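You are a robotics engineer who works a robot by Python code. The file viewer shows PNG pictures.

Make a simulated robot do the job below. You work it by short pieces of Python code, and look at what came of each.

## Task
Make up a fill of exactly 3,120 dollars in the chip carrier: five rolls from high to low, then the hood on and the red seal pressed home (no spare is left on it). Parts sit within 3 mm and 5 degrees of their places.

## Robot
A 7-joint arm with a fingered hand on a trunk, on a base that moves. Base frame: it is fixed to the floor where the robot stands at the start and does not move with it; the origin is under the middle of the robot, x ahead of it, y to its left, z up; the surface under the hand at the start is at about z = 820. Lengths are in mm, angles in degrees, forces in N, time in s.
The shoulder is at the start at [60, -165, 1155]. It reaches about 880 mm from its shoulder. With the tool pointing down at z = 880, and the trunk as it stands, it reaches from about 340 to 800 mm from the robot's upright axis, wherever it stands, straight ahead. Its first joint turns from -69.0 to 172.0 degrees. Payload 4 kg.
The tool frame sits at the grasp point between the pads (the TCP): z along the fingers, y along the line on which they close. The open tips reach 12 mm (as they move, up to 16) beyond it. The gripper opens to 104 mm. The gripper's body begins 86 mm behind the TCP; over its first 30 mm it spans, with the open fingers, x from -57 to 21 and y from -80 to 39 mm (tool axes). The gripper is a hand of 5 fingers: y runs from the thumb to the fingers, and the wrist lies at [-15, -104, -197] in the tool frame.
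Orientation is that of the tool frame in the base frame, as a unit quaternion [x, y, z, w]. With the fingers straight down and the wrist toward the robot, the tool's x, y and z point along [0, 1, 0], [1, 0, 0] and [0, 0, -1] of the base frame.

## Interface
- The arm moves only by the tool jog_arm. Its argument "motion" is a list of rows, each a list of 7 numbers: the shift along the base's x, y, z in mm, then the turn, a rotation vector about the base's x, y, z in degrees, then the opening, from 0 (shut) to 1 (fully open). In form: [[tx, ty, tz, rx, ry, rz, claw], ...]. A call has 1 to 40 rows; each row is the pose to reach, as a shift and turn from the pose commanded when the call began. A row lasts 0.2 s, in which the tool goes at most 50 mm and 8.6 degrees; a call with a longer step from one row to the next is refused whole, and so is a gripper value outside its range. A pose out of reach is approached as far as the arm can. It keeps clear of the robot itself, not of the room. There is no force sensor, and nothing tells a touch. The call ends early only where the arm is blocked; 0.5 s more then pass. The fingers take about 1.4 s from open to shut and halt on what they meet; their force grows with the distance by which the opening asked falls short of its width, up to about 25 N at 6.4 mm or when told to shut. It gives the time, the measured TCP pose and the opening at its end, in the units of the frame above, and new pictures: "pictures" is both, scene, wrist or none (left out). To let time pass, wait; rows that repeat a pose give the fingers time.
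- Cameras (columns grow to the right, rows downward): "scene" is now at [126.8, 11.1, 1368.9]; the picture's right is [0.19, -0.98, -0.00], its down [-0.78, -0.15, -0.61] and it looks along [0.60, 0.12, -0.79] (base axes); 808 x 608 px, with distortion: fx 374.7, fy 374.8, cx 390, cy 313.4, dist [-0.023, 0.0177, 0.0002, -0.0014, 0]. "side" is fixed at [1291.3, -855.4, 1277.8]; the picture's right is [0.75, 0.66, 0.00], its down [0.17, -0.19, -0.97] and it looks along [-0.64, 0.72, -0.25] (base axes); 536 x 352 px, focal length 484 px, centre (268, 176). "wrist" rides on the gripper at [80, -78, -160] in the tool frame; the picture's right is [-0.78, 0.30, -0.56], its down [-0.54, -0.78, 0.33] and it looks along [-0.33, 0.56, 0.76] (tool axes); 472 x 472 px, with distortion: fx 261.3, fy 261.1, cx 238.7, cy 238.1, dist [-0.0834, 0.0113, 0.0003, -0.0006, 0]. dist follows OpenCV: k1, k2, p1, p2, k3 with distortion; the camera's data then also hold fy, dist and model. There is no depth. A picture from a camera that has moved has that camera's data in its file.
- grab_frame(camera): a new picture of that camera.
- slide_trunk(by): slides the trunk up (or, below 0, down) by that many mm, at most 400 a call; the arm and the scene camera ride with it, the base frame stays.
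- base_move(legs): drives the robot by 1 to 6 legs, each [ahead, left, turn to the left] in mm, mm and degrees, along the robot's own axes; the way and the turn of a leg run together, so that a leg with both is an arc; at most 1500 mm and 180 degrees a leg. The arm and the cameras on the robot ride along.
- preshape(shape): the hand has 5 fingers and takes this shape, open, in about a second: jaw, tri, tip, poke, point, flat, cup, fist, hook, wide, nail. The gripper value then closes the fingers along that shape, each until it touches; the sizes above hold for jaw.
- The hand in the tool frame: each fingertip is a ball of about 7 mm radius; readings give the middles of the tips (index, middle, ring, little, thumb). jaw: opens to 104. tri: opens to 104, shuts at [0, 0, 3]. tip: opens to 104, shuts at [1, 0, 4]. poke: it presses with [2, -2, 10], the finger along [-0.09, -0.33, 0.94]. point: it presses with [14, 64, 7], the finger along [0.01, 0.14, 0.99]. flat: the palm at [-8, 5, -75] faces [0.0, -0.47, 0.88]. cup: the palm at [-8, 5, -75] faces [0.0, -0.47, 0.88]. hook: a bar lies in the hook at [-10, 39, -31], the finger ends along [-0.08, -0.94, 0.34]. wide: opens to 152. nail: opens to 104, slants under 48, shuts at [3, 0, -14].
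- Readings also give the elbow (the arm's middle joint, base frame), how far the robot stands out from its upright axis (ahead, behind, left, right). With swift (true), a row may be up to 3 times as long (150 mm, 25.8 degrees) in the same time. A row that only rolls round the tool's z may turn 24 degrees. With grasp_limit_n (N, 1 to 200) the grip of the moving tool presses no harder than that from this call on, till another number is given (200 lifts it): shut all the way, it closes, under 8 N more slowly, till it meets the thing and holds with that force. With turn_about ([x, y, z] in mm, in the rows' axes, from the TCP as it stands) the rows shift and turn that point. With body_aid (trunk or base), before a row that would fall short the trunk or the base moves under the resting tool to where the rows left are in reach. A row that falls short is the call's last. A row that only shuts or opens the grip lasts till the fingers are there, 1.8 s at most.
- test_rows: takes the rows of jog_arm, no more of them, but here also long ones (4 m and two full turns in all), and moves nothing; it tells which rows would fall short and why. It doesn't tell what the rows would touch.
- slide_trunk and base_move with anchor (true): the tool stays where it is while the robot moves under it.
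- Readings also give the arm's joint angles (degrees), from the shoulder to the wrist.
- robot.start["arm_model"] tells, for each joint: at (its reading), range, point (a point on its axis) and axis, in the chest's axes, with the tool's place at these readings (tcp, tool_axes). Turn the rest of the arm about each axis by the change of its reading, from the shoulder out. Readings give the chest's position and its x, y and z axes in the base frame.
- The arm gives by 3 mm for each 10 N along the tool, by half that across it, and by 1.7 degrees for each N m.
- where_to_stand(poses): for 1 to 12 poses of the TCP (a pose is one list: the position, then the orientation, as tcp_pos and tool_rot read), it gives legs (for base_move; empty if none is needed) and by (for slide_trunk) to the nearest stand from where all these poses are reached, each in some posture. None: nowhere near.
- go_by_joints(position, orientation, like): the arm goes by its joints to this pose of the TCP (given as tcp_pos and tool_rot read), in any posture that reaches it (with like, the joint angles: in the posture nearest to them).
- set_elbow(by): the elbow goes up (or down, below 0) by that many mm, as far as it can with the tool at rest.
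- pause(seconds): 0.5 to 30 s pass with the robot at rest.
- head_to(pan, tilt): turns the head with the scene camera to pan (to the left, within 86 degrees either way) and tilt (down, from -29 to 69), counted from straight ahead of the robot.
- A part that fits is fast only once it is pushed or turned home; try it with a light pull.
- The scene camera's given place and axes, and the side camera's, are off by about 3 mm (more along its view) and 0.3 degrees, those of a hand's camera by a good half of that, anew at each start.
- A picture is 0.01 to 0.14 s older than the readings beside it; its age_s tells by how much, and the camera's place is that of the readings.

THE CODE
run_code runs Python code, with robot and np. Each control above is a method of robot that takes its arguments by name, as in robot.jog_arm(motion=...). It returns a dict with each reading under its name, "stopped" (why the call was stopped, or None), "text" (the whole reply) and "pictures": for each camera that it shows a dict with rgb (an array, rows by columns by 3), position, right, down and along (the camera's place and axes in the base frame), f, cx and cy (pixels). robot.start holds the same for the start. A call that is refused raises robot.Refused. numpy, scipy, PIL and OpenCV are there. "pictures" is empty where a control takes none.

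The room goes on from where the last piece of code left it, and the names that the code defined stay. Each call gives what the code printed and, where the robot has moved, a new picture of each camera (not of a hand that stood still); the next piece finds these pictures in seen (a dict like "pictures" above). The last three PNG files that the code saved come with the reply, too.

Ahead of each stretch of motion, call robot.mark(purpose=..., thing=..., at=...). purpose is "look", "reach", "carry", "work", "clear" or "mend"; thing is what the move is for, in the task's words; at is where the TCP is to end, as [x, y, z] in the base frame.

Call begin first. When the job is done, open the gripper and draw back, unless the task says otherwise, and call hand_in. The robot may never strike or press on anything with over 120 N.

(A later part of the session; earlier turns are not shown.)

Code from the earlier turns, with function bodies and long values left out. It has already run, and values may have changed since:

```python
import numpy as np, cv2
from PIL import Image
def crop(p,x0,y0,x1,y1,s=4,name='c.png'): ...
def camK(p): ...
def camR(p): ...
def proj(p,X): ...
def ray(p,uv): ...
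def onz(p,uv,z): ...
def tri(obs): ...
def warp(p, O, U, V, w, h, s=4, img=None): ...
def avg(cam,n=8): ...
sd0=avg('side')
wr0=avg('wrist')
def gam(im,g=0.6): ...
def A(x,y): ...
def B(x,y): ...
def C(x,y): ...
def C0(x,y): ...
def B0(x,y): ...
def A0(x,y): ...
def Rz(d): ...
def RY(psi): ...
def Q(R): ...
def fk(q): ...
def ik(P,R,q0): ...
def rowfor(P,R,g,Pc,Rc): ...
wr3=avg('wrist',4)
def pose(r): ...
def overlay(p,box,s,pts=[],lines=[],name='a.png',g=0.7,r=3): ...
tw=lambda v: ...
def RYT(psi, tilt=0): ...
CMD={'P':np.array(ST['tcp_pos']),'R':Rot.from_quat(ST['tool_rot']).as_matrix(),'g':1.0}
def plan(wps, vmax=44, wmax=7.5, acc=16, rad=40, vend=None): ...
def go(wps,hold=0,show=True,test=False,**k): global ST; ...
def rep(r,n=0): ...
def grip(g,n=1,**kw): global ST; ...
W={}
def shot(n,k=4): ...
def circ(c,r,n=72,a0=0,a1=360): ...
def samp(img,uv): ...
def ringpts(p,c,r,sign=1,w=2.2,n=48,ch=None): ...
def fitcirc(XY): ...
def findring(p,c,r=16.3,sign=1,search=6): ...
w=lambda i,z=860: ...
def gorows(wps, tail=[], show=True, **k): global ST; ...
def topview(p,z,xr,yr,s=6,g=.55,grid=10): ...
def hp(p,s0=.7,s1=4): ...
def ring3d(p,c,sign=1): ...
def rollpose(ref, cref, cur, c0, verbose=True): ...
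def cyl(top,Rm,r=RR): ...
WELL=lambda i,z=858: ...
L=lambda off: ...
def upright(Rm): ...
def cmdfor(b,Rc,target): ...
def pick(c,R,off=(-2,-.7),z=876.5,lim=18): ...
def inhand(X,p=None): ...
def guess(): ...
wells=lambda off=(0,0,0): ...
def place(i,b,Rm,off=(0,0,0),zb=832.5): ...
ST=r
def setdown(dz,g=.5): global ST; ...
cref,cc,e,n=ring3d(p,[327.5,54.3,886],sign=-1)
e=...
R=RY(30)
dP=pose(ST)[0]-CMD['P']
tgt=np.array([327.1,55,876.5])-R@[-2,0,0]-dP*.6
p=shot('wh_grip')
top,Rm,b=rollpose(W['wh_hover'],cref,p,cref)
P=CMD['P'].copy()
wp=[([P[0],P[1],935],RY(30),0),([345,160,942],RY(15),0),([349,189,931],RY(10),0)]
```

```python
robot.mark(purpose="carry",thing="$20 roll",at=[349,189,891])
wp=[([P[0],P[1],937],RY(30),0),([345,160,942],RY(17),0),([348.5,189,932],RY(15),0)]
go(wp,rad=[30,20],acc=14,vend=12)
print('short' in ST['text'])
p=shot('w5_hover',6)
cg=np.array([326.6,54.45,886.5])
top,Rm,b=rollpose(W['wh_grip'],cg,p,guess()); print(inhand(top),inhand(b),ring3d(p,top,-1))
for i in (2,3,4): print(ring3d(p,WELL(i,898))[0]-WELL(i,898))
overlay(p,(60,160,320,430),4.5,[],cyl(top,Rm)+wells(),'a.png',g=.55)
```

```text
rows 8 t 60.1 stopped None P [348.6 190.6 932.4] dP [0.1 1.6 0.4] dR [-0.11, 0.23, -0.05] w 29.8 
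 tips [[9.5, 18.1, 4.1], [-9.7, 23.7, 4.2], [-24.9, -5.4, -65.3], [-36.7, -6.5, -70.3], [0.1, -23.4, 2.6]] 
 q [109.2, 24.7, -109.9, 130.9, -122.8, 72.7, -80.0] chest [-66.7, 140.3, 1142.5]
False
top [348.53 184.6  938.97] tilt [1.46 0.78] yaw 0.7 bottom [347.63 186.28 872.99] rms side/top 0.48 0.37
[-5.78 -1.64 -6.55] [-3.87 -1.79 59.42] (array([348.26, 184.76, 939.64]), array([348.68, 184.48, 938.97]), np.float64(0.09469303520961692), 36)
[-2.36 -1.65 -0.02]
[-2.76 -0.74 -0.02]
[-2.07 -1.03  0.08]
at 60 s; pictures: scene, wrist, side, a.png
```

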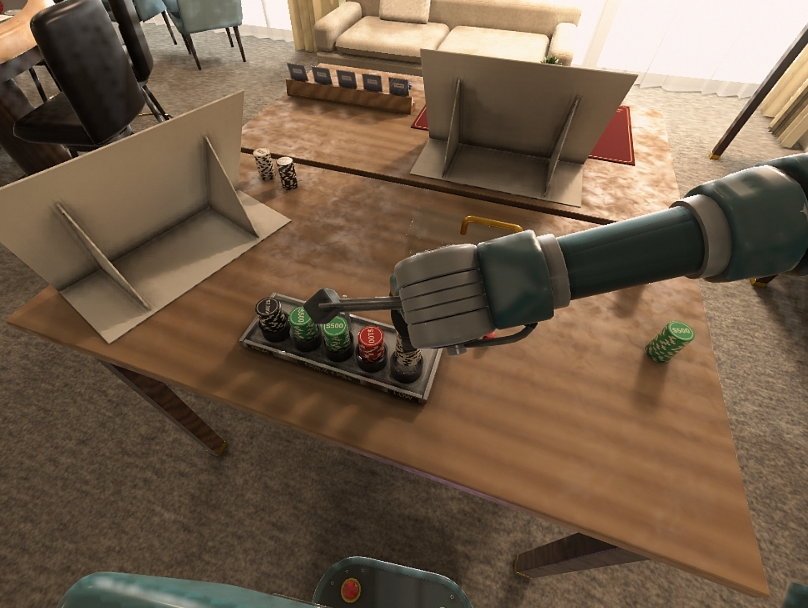

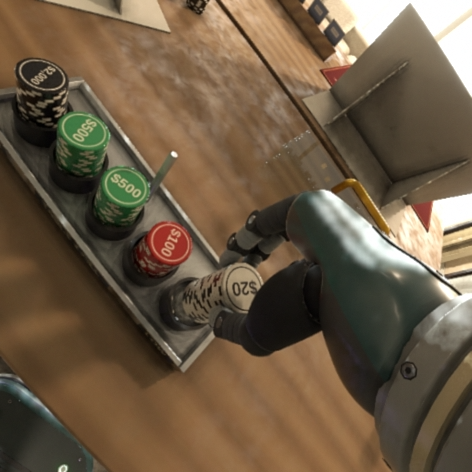

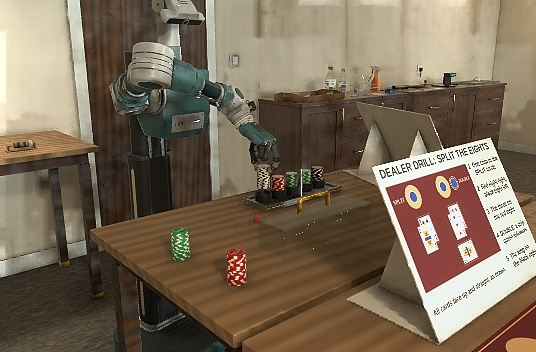

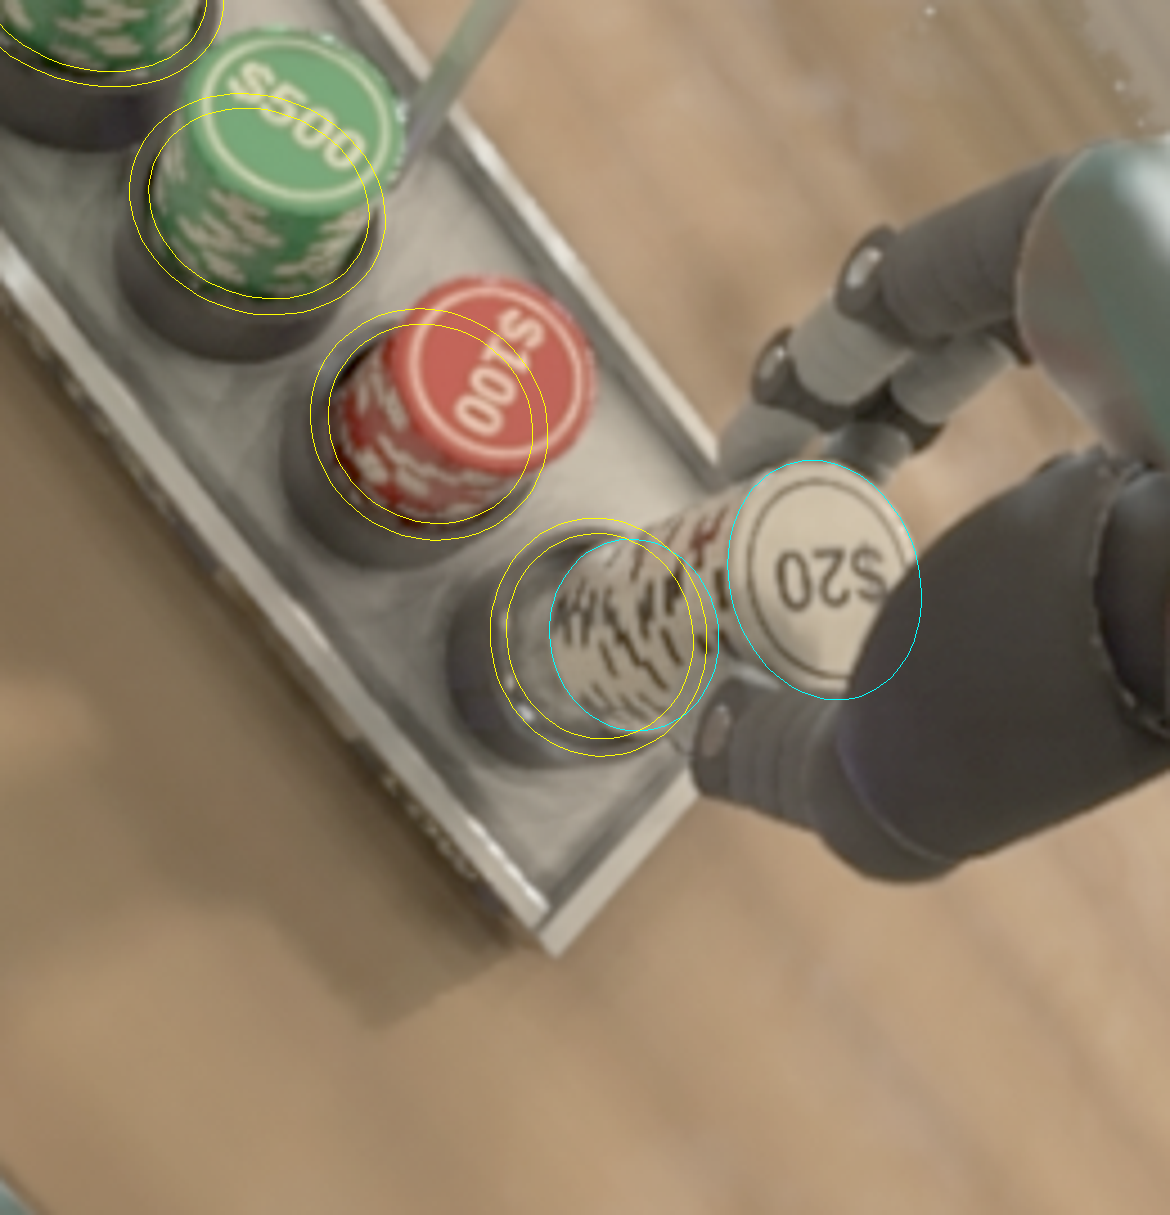

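```python
p=place(5,b,Rm,off=np.array([-1.6,-.9,0]),zb=832)
for i in (3,4): print(ring3d(p,WELL(i,898))[0])
overlay(p,(60,160,320,430),4,[],wells([-1.6,-.9,0]),'a.png',g=.55)
```

```text
rows 6 t 61.8 stopped None P [346.7 191.8 891.7] dP [-0.47  0.47  0.82] dR [0.01, 0.02, -0.05] w 29.7 
 tips [[9.5, 18.1, 4.1], [-9.7, 23.7, 4.2], [-24.9, -5.4, -65.3], [-36.7, -6.5, -70.3], [0.1, -23.4, 2.6]] 
 q [104.4, 21.7, -113.9, 129.9, -130.5, 74.0, -76.5] chest [-66.8, 140.2, 1142.5]
top (array([347.79, 187.12, 900.73]), array([349.59, 185.91, 898.  ]), np.float64(0.06822812596328376), 37)
[362.58 301.83 898.27]
[355.3  244.18 898.35]
at 62 s; pictures: scene, wrist, side, a.png
```

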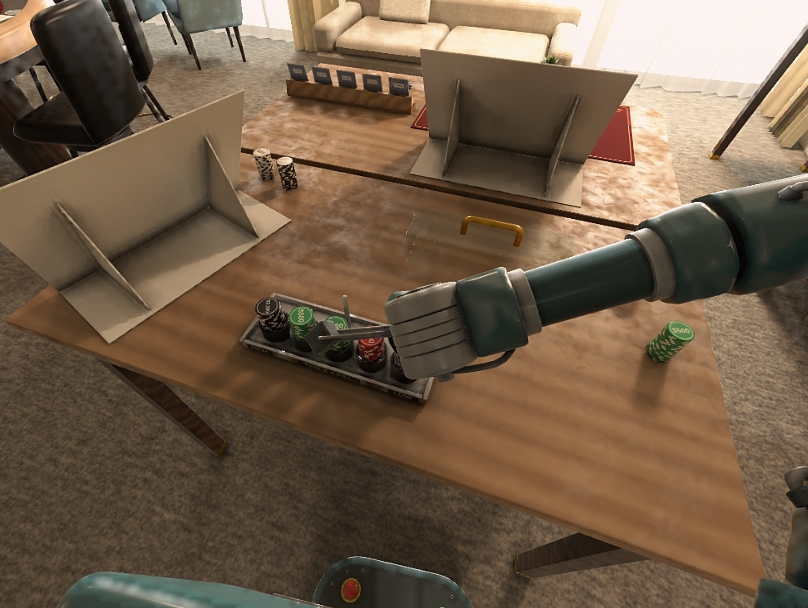

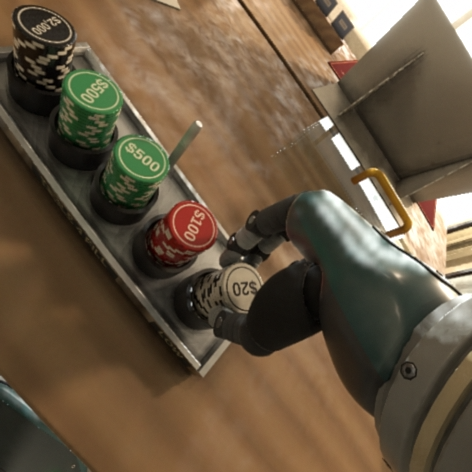

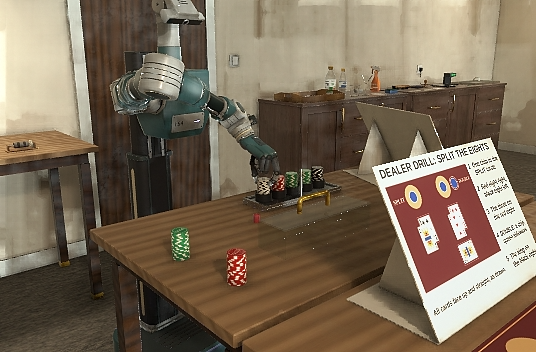

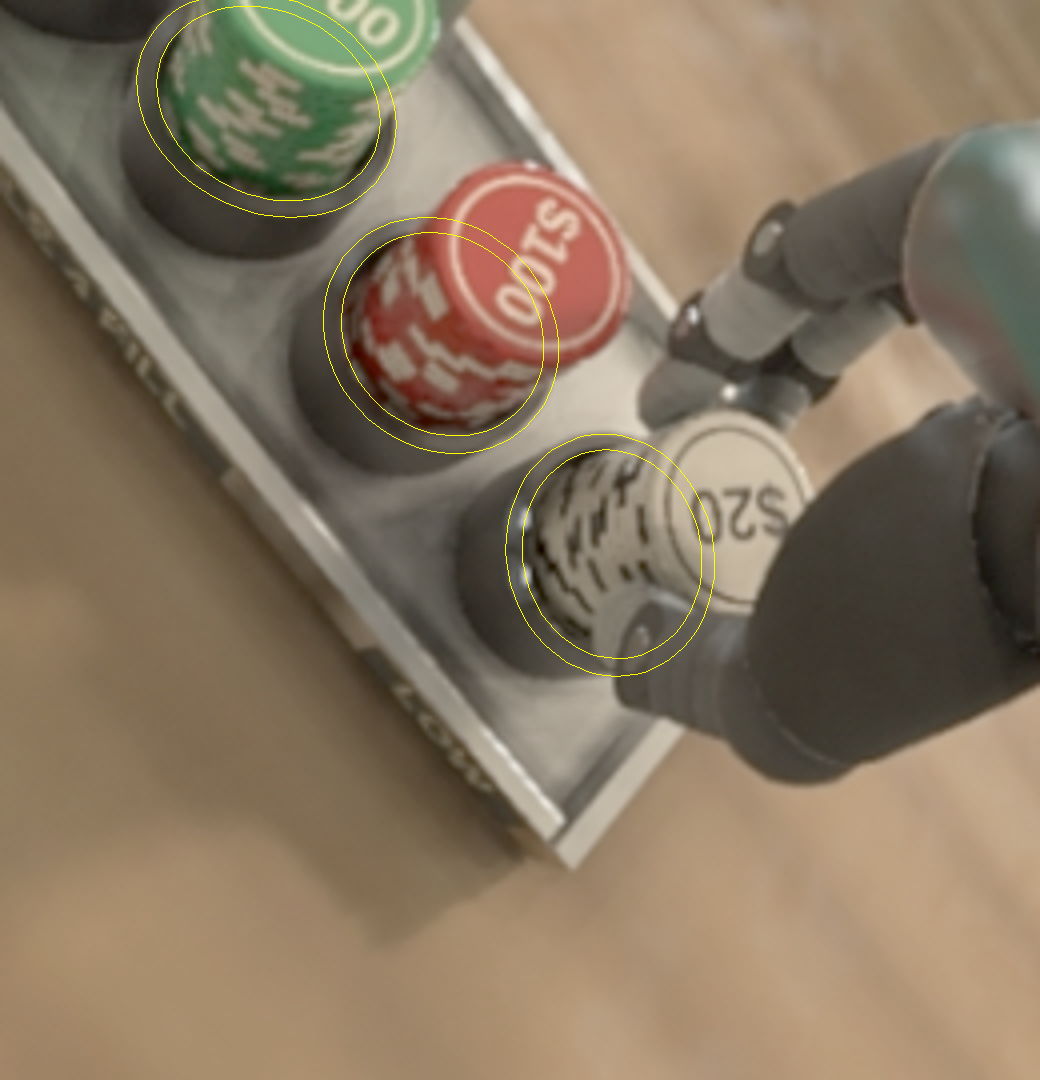

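```python
robot.mark(purpose="clear",thing="$20 roll",at=[347,191,935])
setdown(1.6)
p=shot('w5_open')
for i in (3,4,5): print(ring3d(p,WELL(i,898),sign=-1 if i==5 else 1)[0])
def enh(im,s=25,k=3.5):
    f=im.astype(float); m=cv2.GaussianBlur(f,(0,0),s); return np.clip(128+(f-m)*k,0,255).astype(np.uint8)
ims=[enh(warp(q,[700,260,892],[0,-1,0],[-1,0,0],370,180,4)) for q in (wr0,wr3)]
Image.fromarray(np.vstack(ims)).save('a.png')
ims=[enh(warp(q,[700,260,892],[0,-1,0],[-1,0,0],370,180,4)) for q in (W['r1_hover'],W['wh_hover'])]
Image.fromarray(np.vstack(ims)).save('b.png')
ims=[enh(warp(q,[700,260,892],[0,-1,0],[-1,0,0],370,180,4)) for q in (sd0,W['w3_hover'])]
Image.fromarray(np.vstack(ims)).save('c.png')
```

```text
rows 0 t 63.7 stopped None P [345.8 192.5 889.4] dP [-1.37  1.17  0.12] dR [0.01, 0.02, -0.05] w 51.6 
 tips [[9.3, 33.3, 3.8], [-8.4, 33.0, 4.3], [-24.8, -8.0, -55.7], [-37.1, -7.7, -61.5], [0.3, -34.6, 2.9]] 
 q [104.1, 21.7, -114.2, 129.9, -131.0, 74.0, -76.3] chest [-66.9, 140.2, 1142.5]
[362.57 301.77 898.88]
[355.31 244.08 899.18]
[347.84 186.86 899.18]
at 64 s; pictures: scene, wrist, side, a.png, b.png, c.png
```

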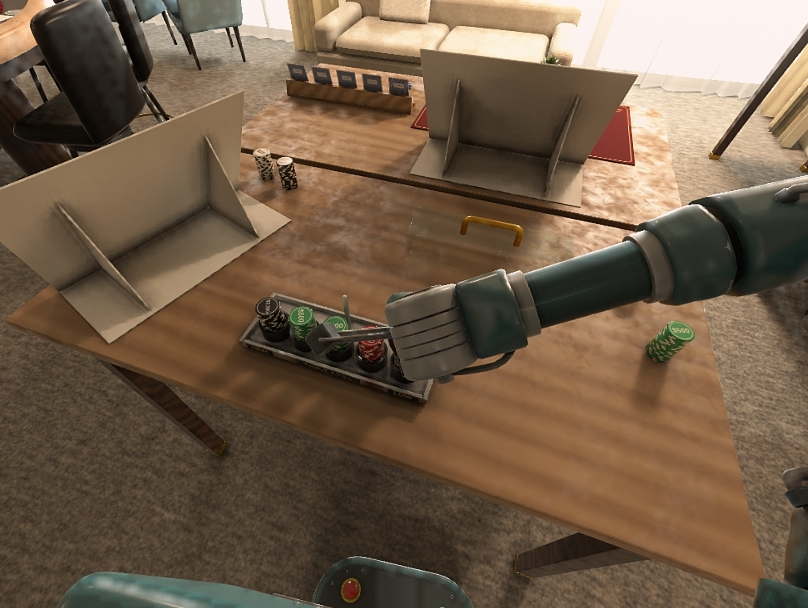

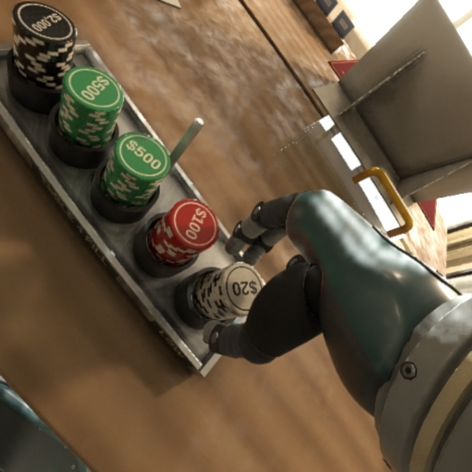

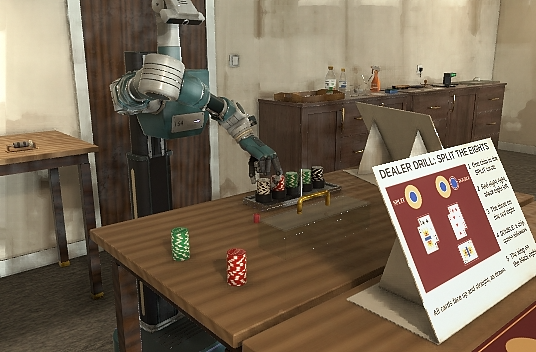

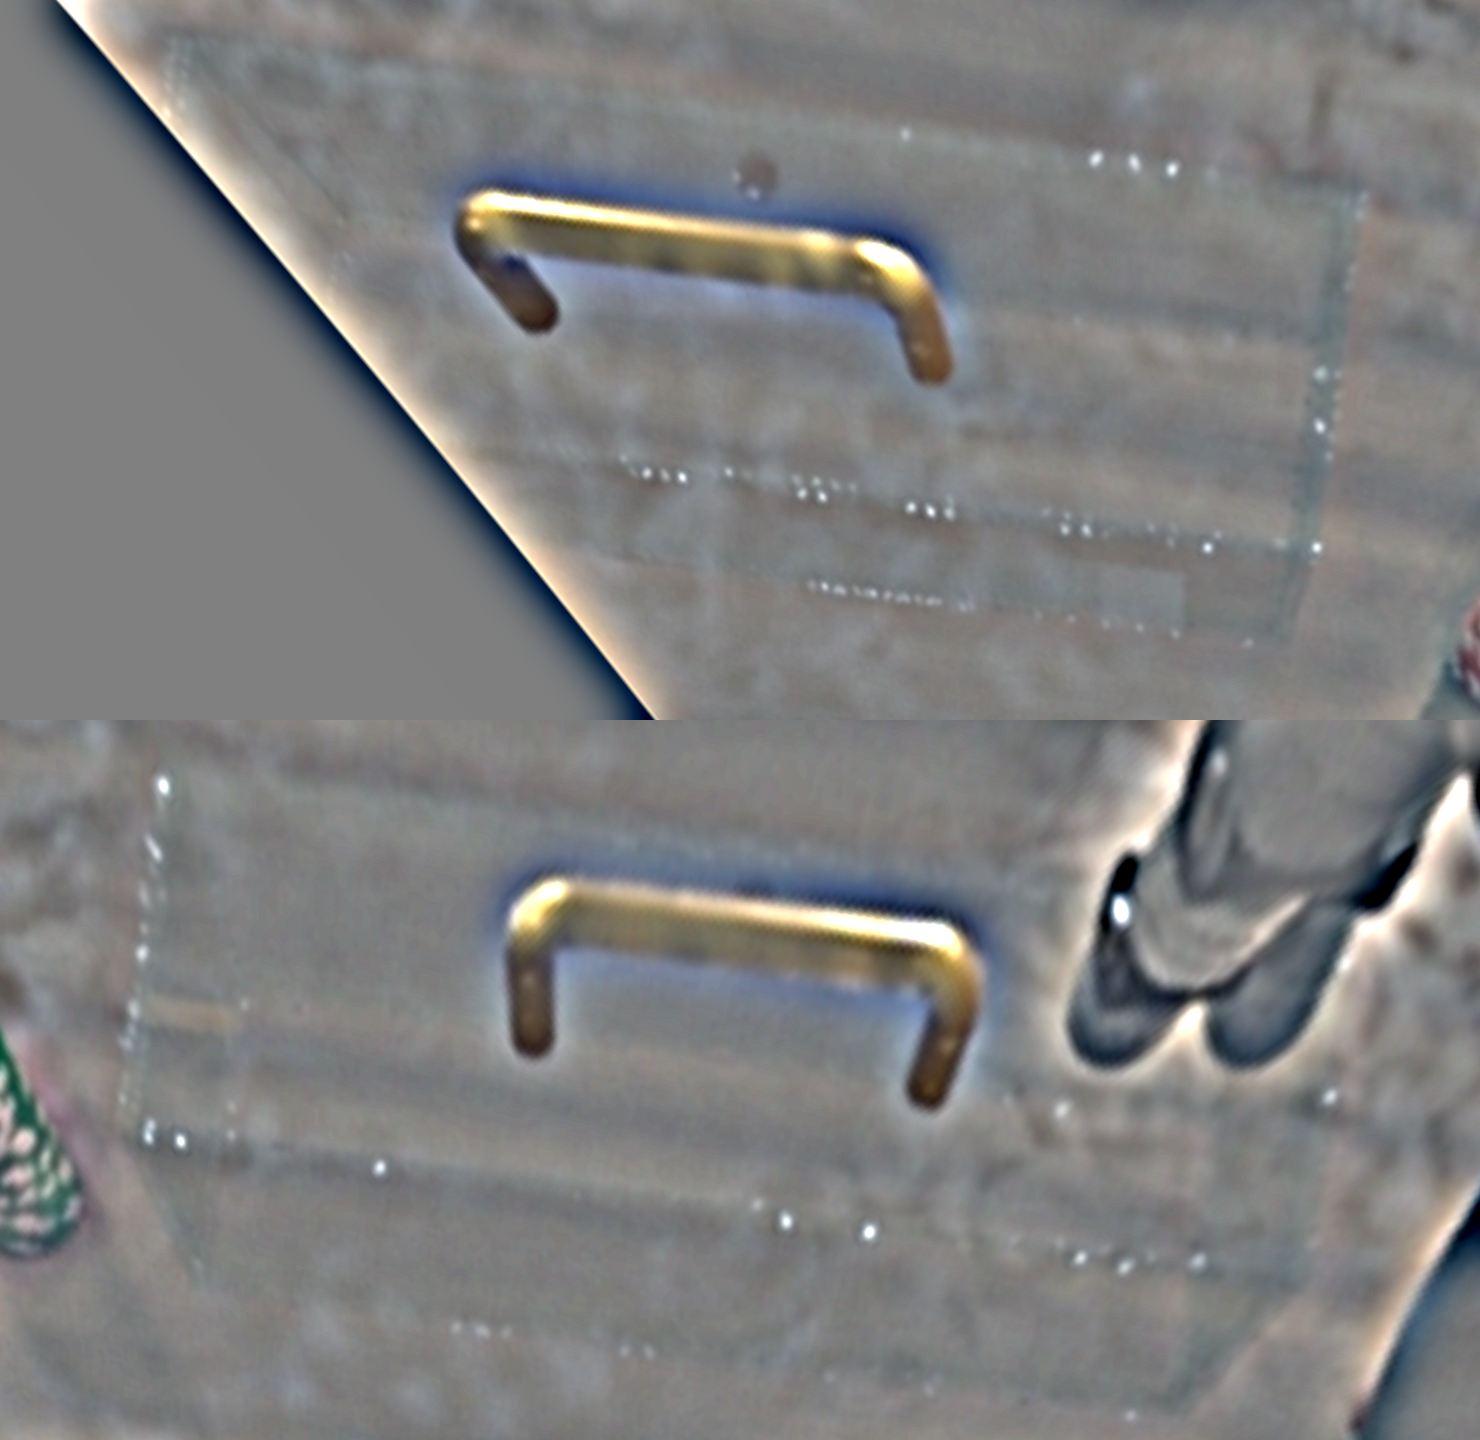

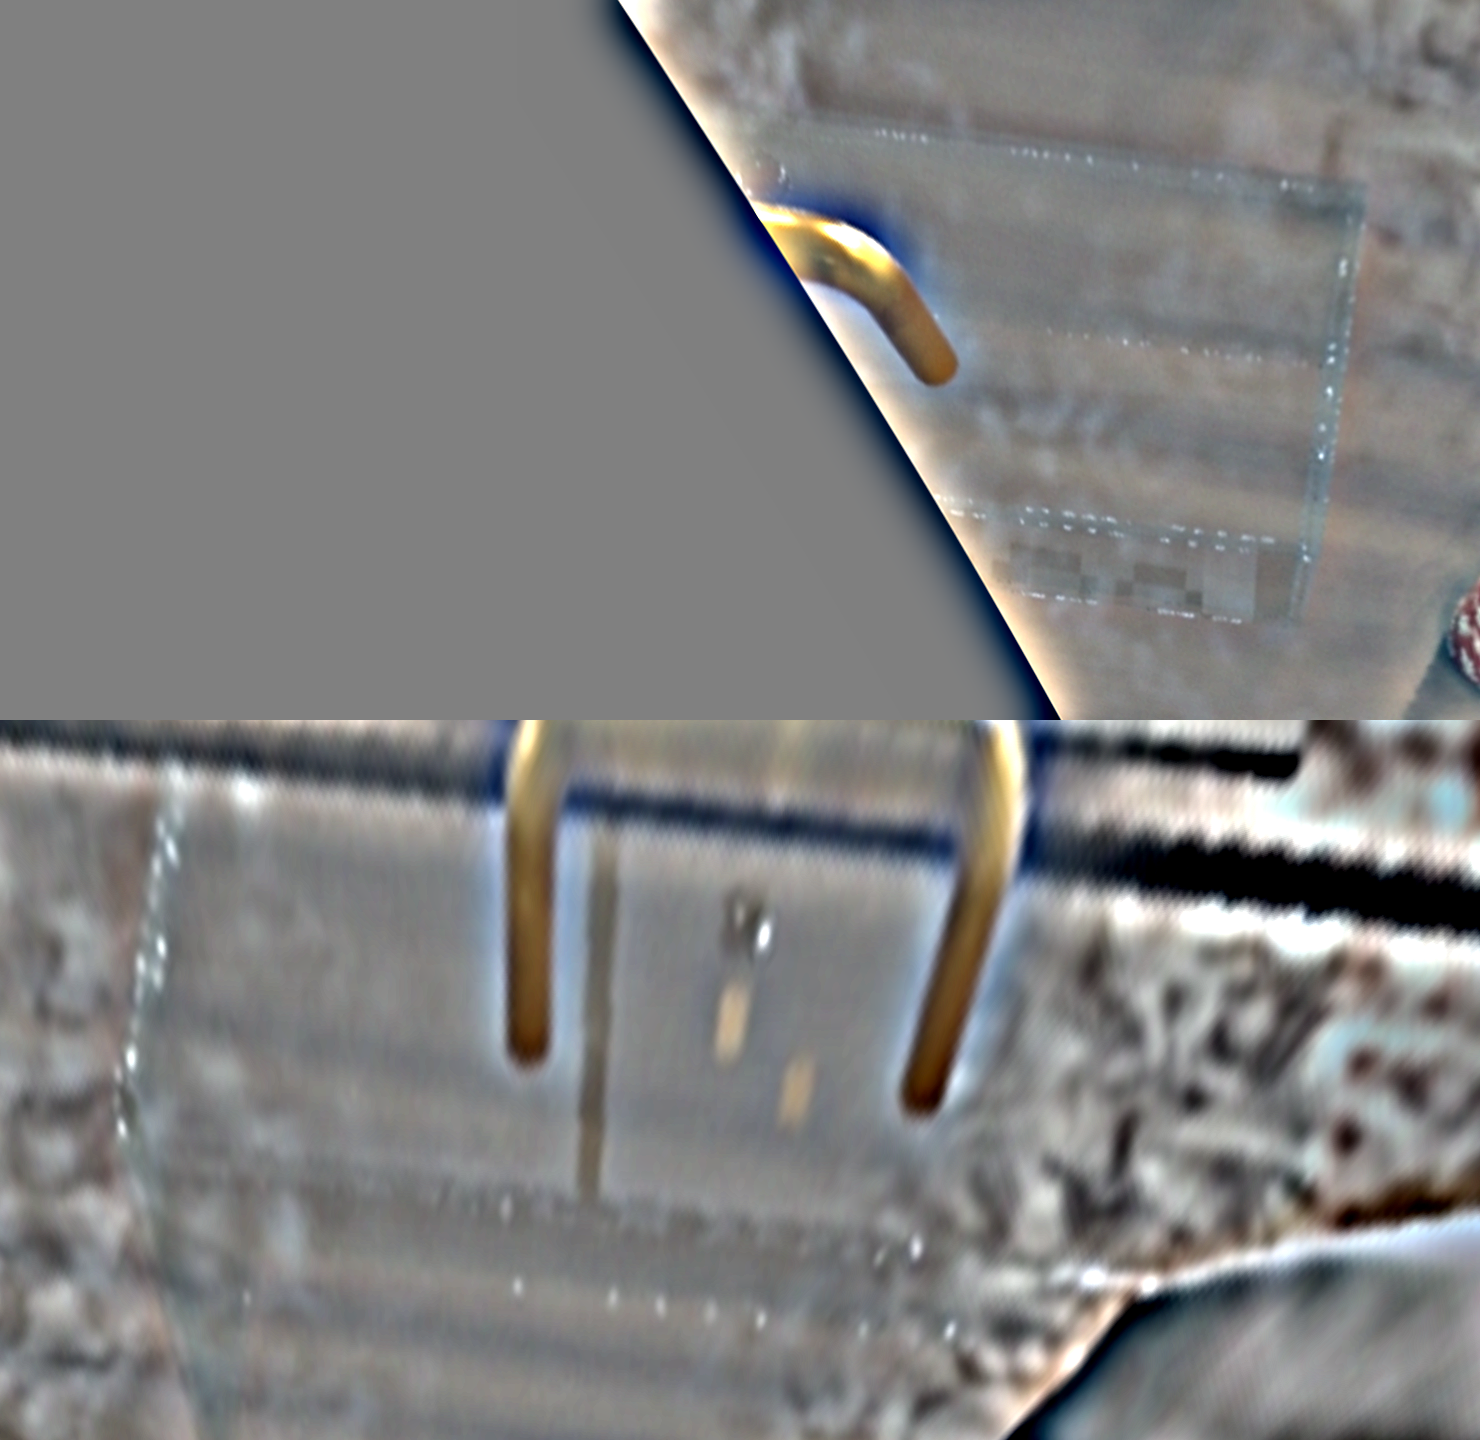

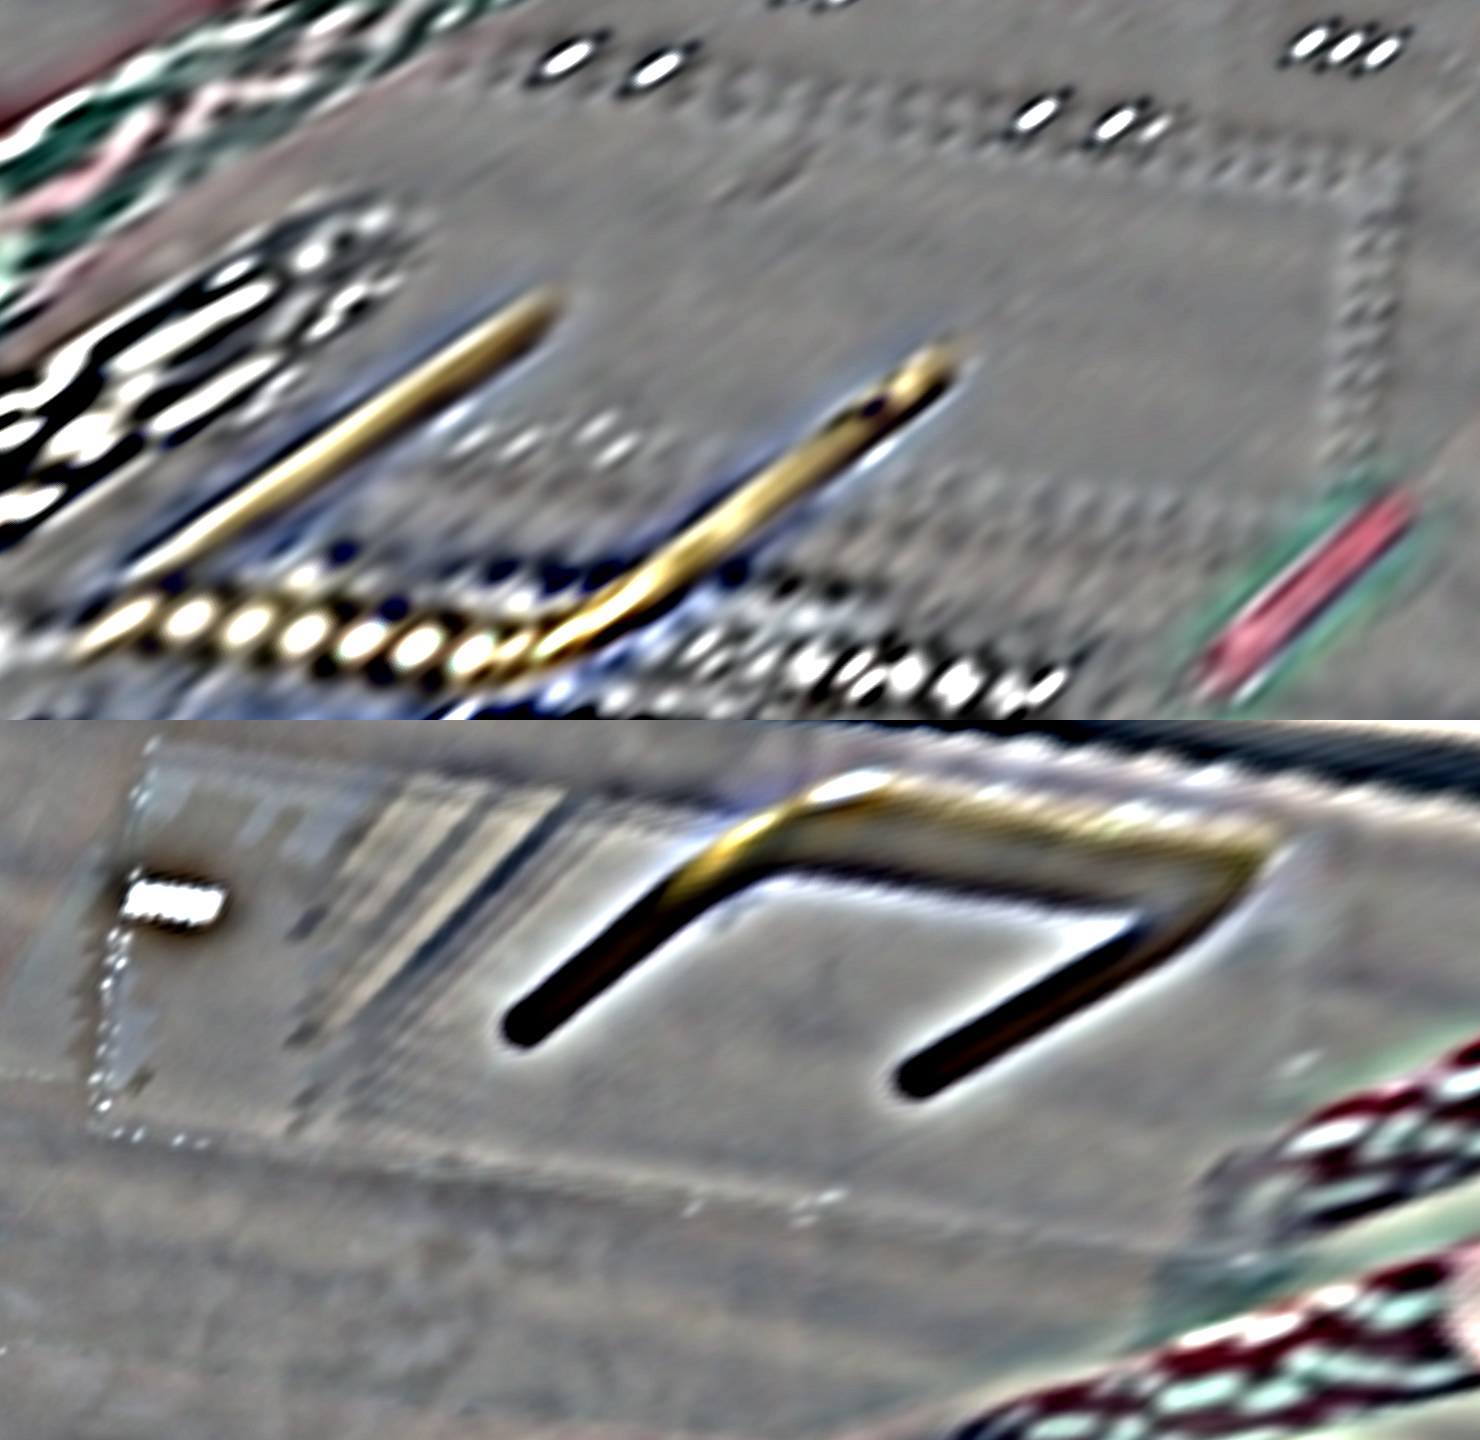

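```python
thc=np.radians(7.9); cx_=np.array([np.cos(thc),-np.sin(thc),0]); cy_=np.array([np.sin(thc),np.cos(thc),0])
def cview(p,z,off,s=4,g=.55):
    O=WELL(3,z)+off+cx_*80+cy_*180
    im=gam(warp(p,O,-cy_,-cx_,360,140,s),g).copy()
    for a in range(-60,81,10):
        for l in range(-180,181,10):
            cv2.circle(im,(int((180-l)*s),int((80-a)*s)),2 if (a%50==0 and l%50==0) else 0,(255,255,0),-1)
    return im
Image.fromarray(np.vstack([cview(W['w1_hover'],839,np.array([0,0,0.])),cview(W['w5_hover'],839,np.array([-1.7,-.9,0])),cview(W['w3_hover'],839,np.array([1.9,.3,0]))])).save('a.png')
o=[(W['w4_hover'],(60+612.5/4.5-.5,160+207.5/4.5-.5)),(W['w4_down'],(60+657.5/4-.5,160+96.5/4-.5)),(W['w1_hover'],(322.5,370)),(W['w5_down'],(199,124.5)),(W['w3_hover'],(40+747/4.5-.5,200+180/4.5-.5)),(W['wh_hover'],(28.5,24))]
print(tri(o))
```

```text
(array([407.07, 295.86, 917.42]), [array([ 0.2, -0.2]), array([-1. ,  1.6]), array([-1.1, -0.9]), array([ 0.1, -0.1]), array([1.2, 0.8]), array([ 1.8, -1.8])])
at 64 s; pictures: a.png
```

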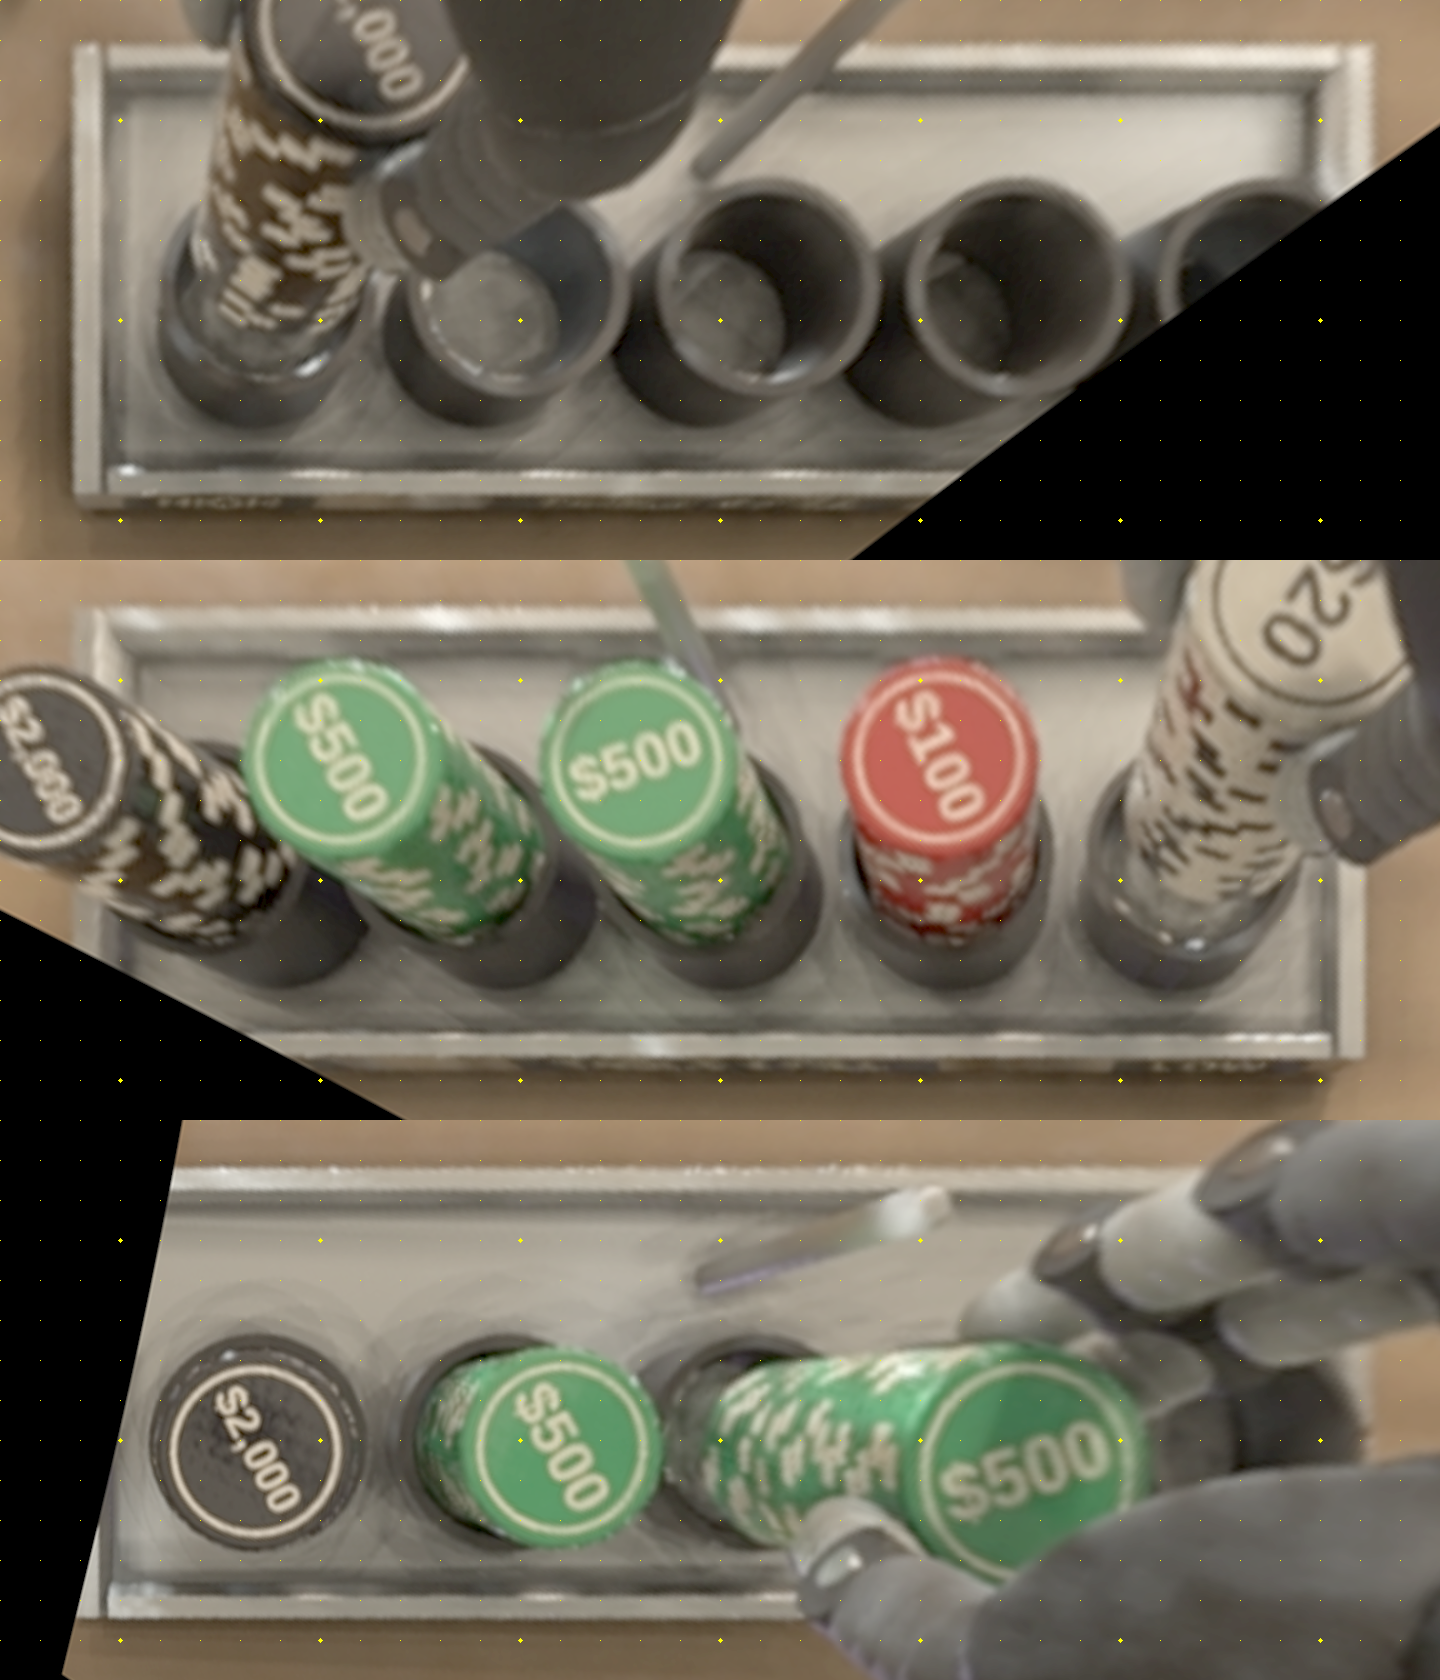

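```python
robot.mark(purpose="reach",thing="hood",at=[616,79,934])
P=CMD['P'].copy()
wp=[([P[0],P[1],950],CMD['R'],.54),([560,100,985],RY(-5),.8),([616,78.5,972],RY(-7.4),.9)]
go(wp,rad=[25,40],acc=14)
print('short' in ST['text'])
r=robot.preshape(shape="jaw"); ST=r; CMD['g']=1.0; rep(r)
p=shot('hood_hover',8)
Image.fromarray(enh(warp(p,[700,260,892],[0,-1,0],[-1,0,0],370,180,4))).save('a.png')
crop(gam(p['rgb'],.7),0,50,400,472,3,'b.png')
```

```text
rows 11 t 66.4 stopped None P [615.1  79.8 972. ] dP [-0.9  1.3  0. ] dR [0.19, 0.47, 0.34] w 93.5 
 tips [[8.9, 54.2, 3.3], [-8.5, 54.1, 3.0], [-25.5, -7.2, -55.4], [-37.1, -7.7, -61.5], [-0.1, -54.8, 3.3]] 
 q [105.8, 25.8, -109.9, 81.0, -108.5, 63.2, -110.2] chest [-64.8, 139.3, 1144.7]
False
rows 0 t 67.3 stopped None P [615.4  79.4 972.4] dP [-0.6  0.9  0.4] dR [0.11, 0.4, 0.34] w 104.0 
 tips [[6.0, 58.7, 2.9], [-10.8, 58.0, 4.2], [-28.0, 52.2, 1.9], [-43.4, 49.6, -15.5], [0.4, -60.2, 2.1]] 
 q [105.8, 25.9, -109.9, 81.0, -108.6, 63.2, -110.2] chest [-64.7, 139.3, 1144.7]
at 67 s; pictures: scene, wrist, side, a.png, b.png
```

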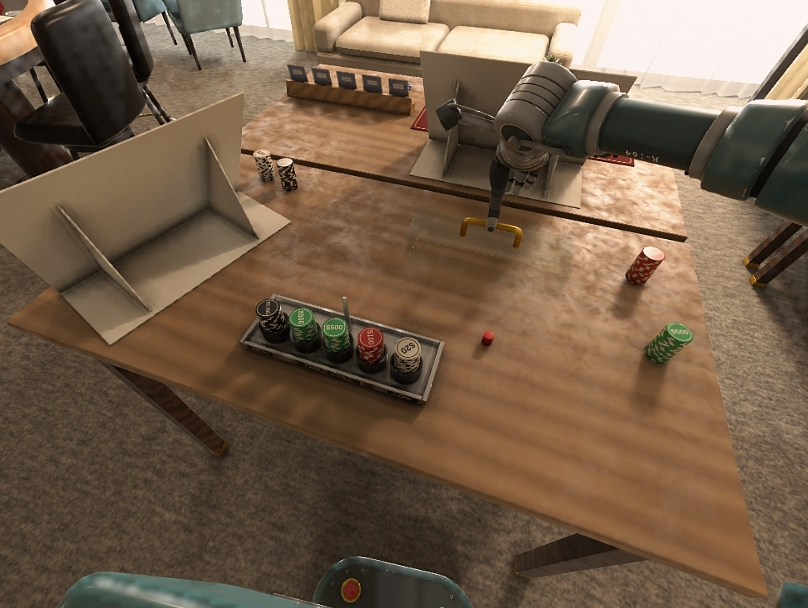

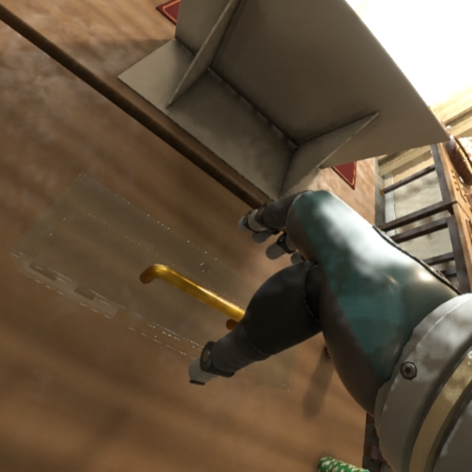

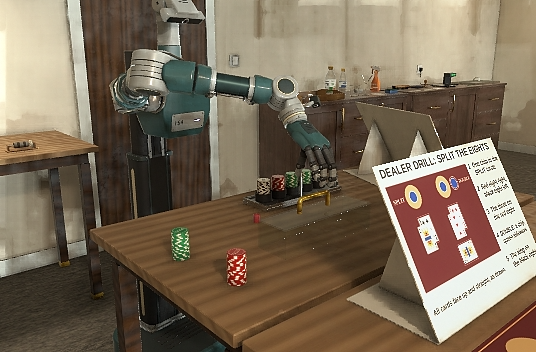

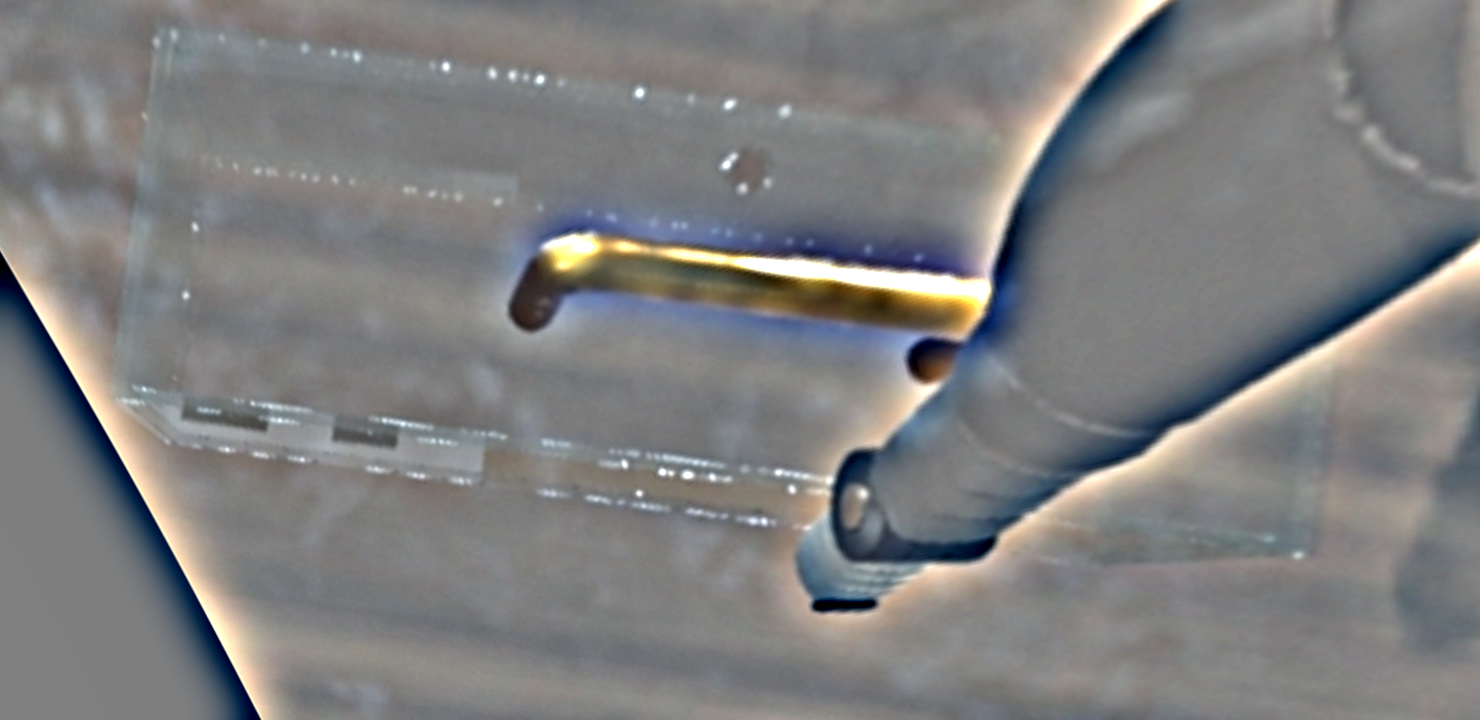

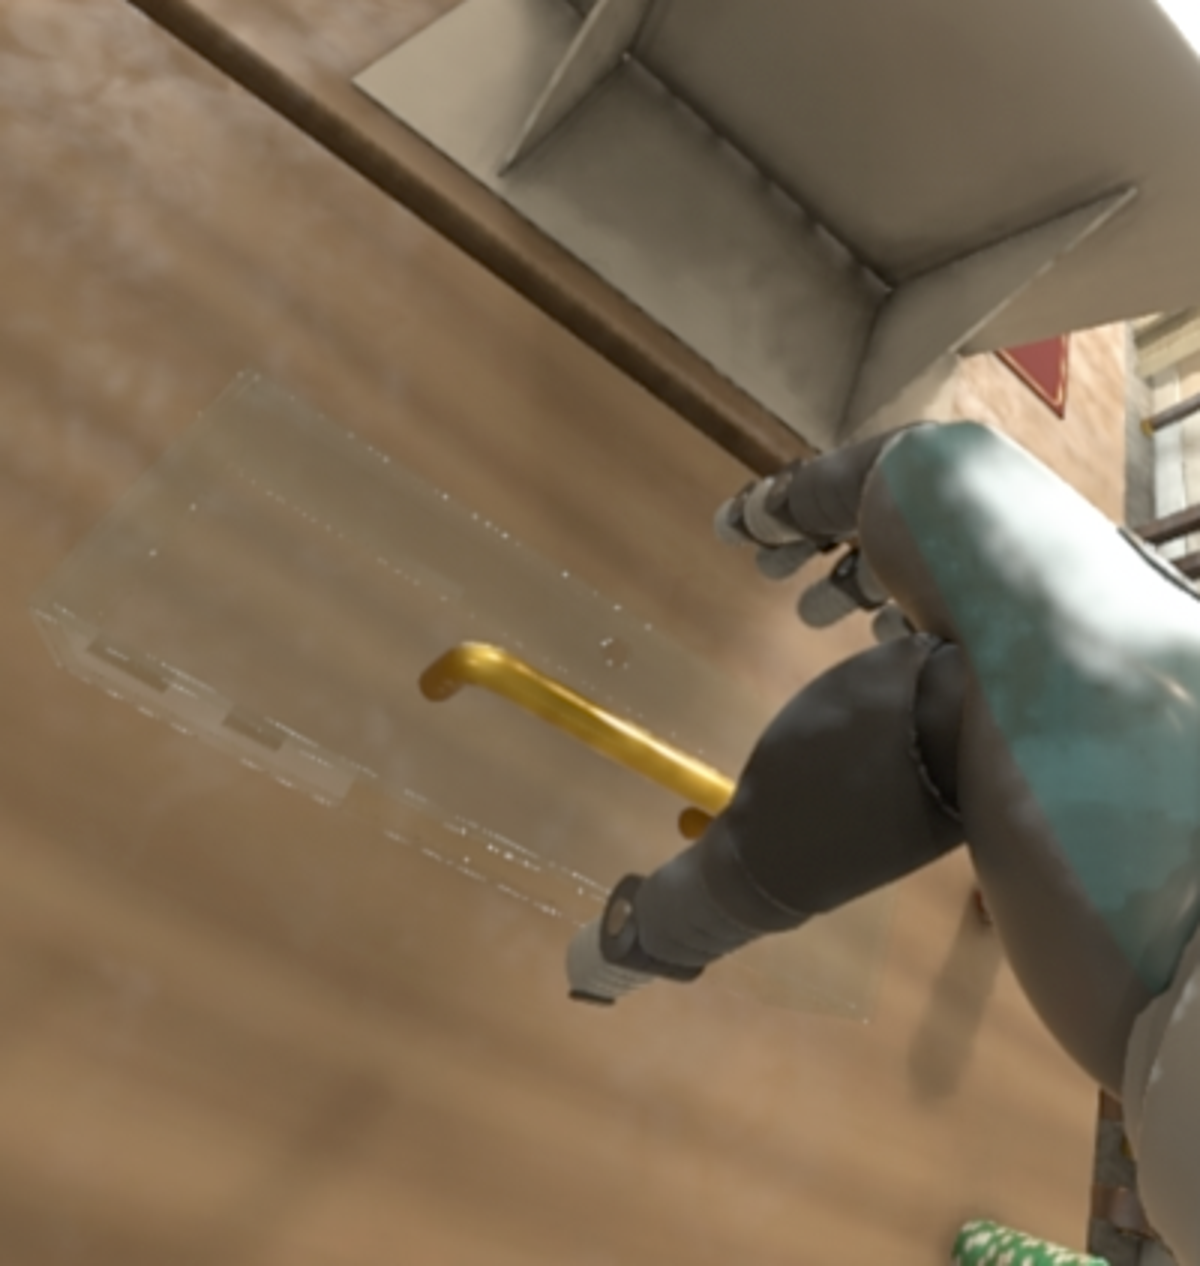

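```python
Rh=RY(-7.6); dP=pose(ST)[0]-CMD['P']
tgt=np.array([616.4,77.6,933.5])-Rh@[-3,0,0]-dP
gorows([(tgt+[0,0,18],Rh,.62),(tgt,Rh,.36)],tail=[0.,0.],rad=5,vmax=9,acc=9,grasp_limit_n=25)
p=shot('hood_grip',8)
Image.fromarray(enh(warp(p,[700,260,892],[0,-1,0],[-1,0,0],370,180,4))).save('a.png')
crop(gam(p['rgb'],.7),0,100,350,420,3.5,'b.png')
```

```text
rows 8 t 71.2 stopped None P [616.3  80.7 935.3] dP [-1.1   1.03  2.2 ] dR [0.18, 0.31, 0.22] w 6.9 
 tips [[6.8, 9.8, 3.5], [-11.1, 10.1, 3.9], [-28.4, 8.8, -0.2], [-42.7, 6.8, -11.8], [-0.6, -10.0, 1.8]] 
 q [103.5, 25.0, -113.0, 80.7, -111.0, 59.9, -106.9] chest [-65.4, 139.2, 1143.3]
at 71 s; pictures: scene, wrist, side, a.png, b.png
```

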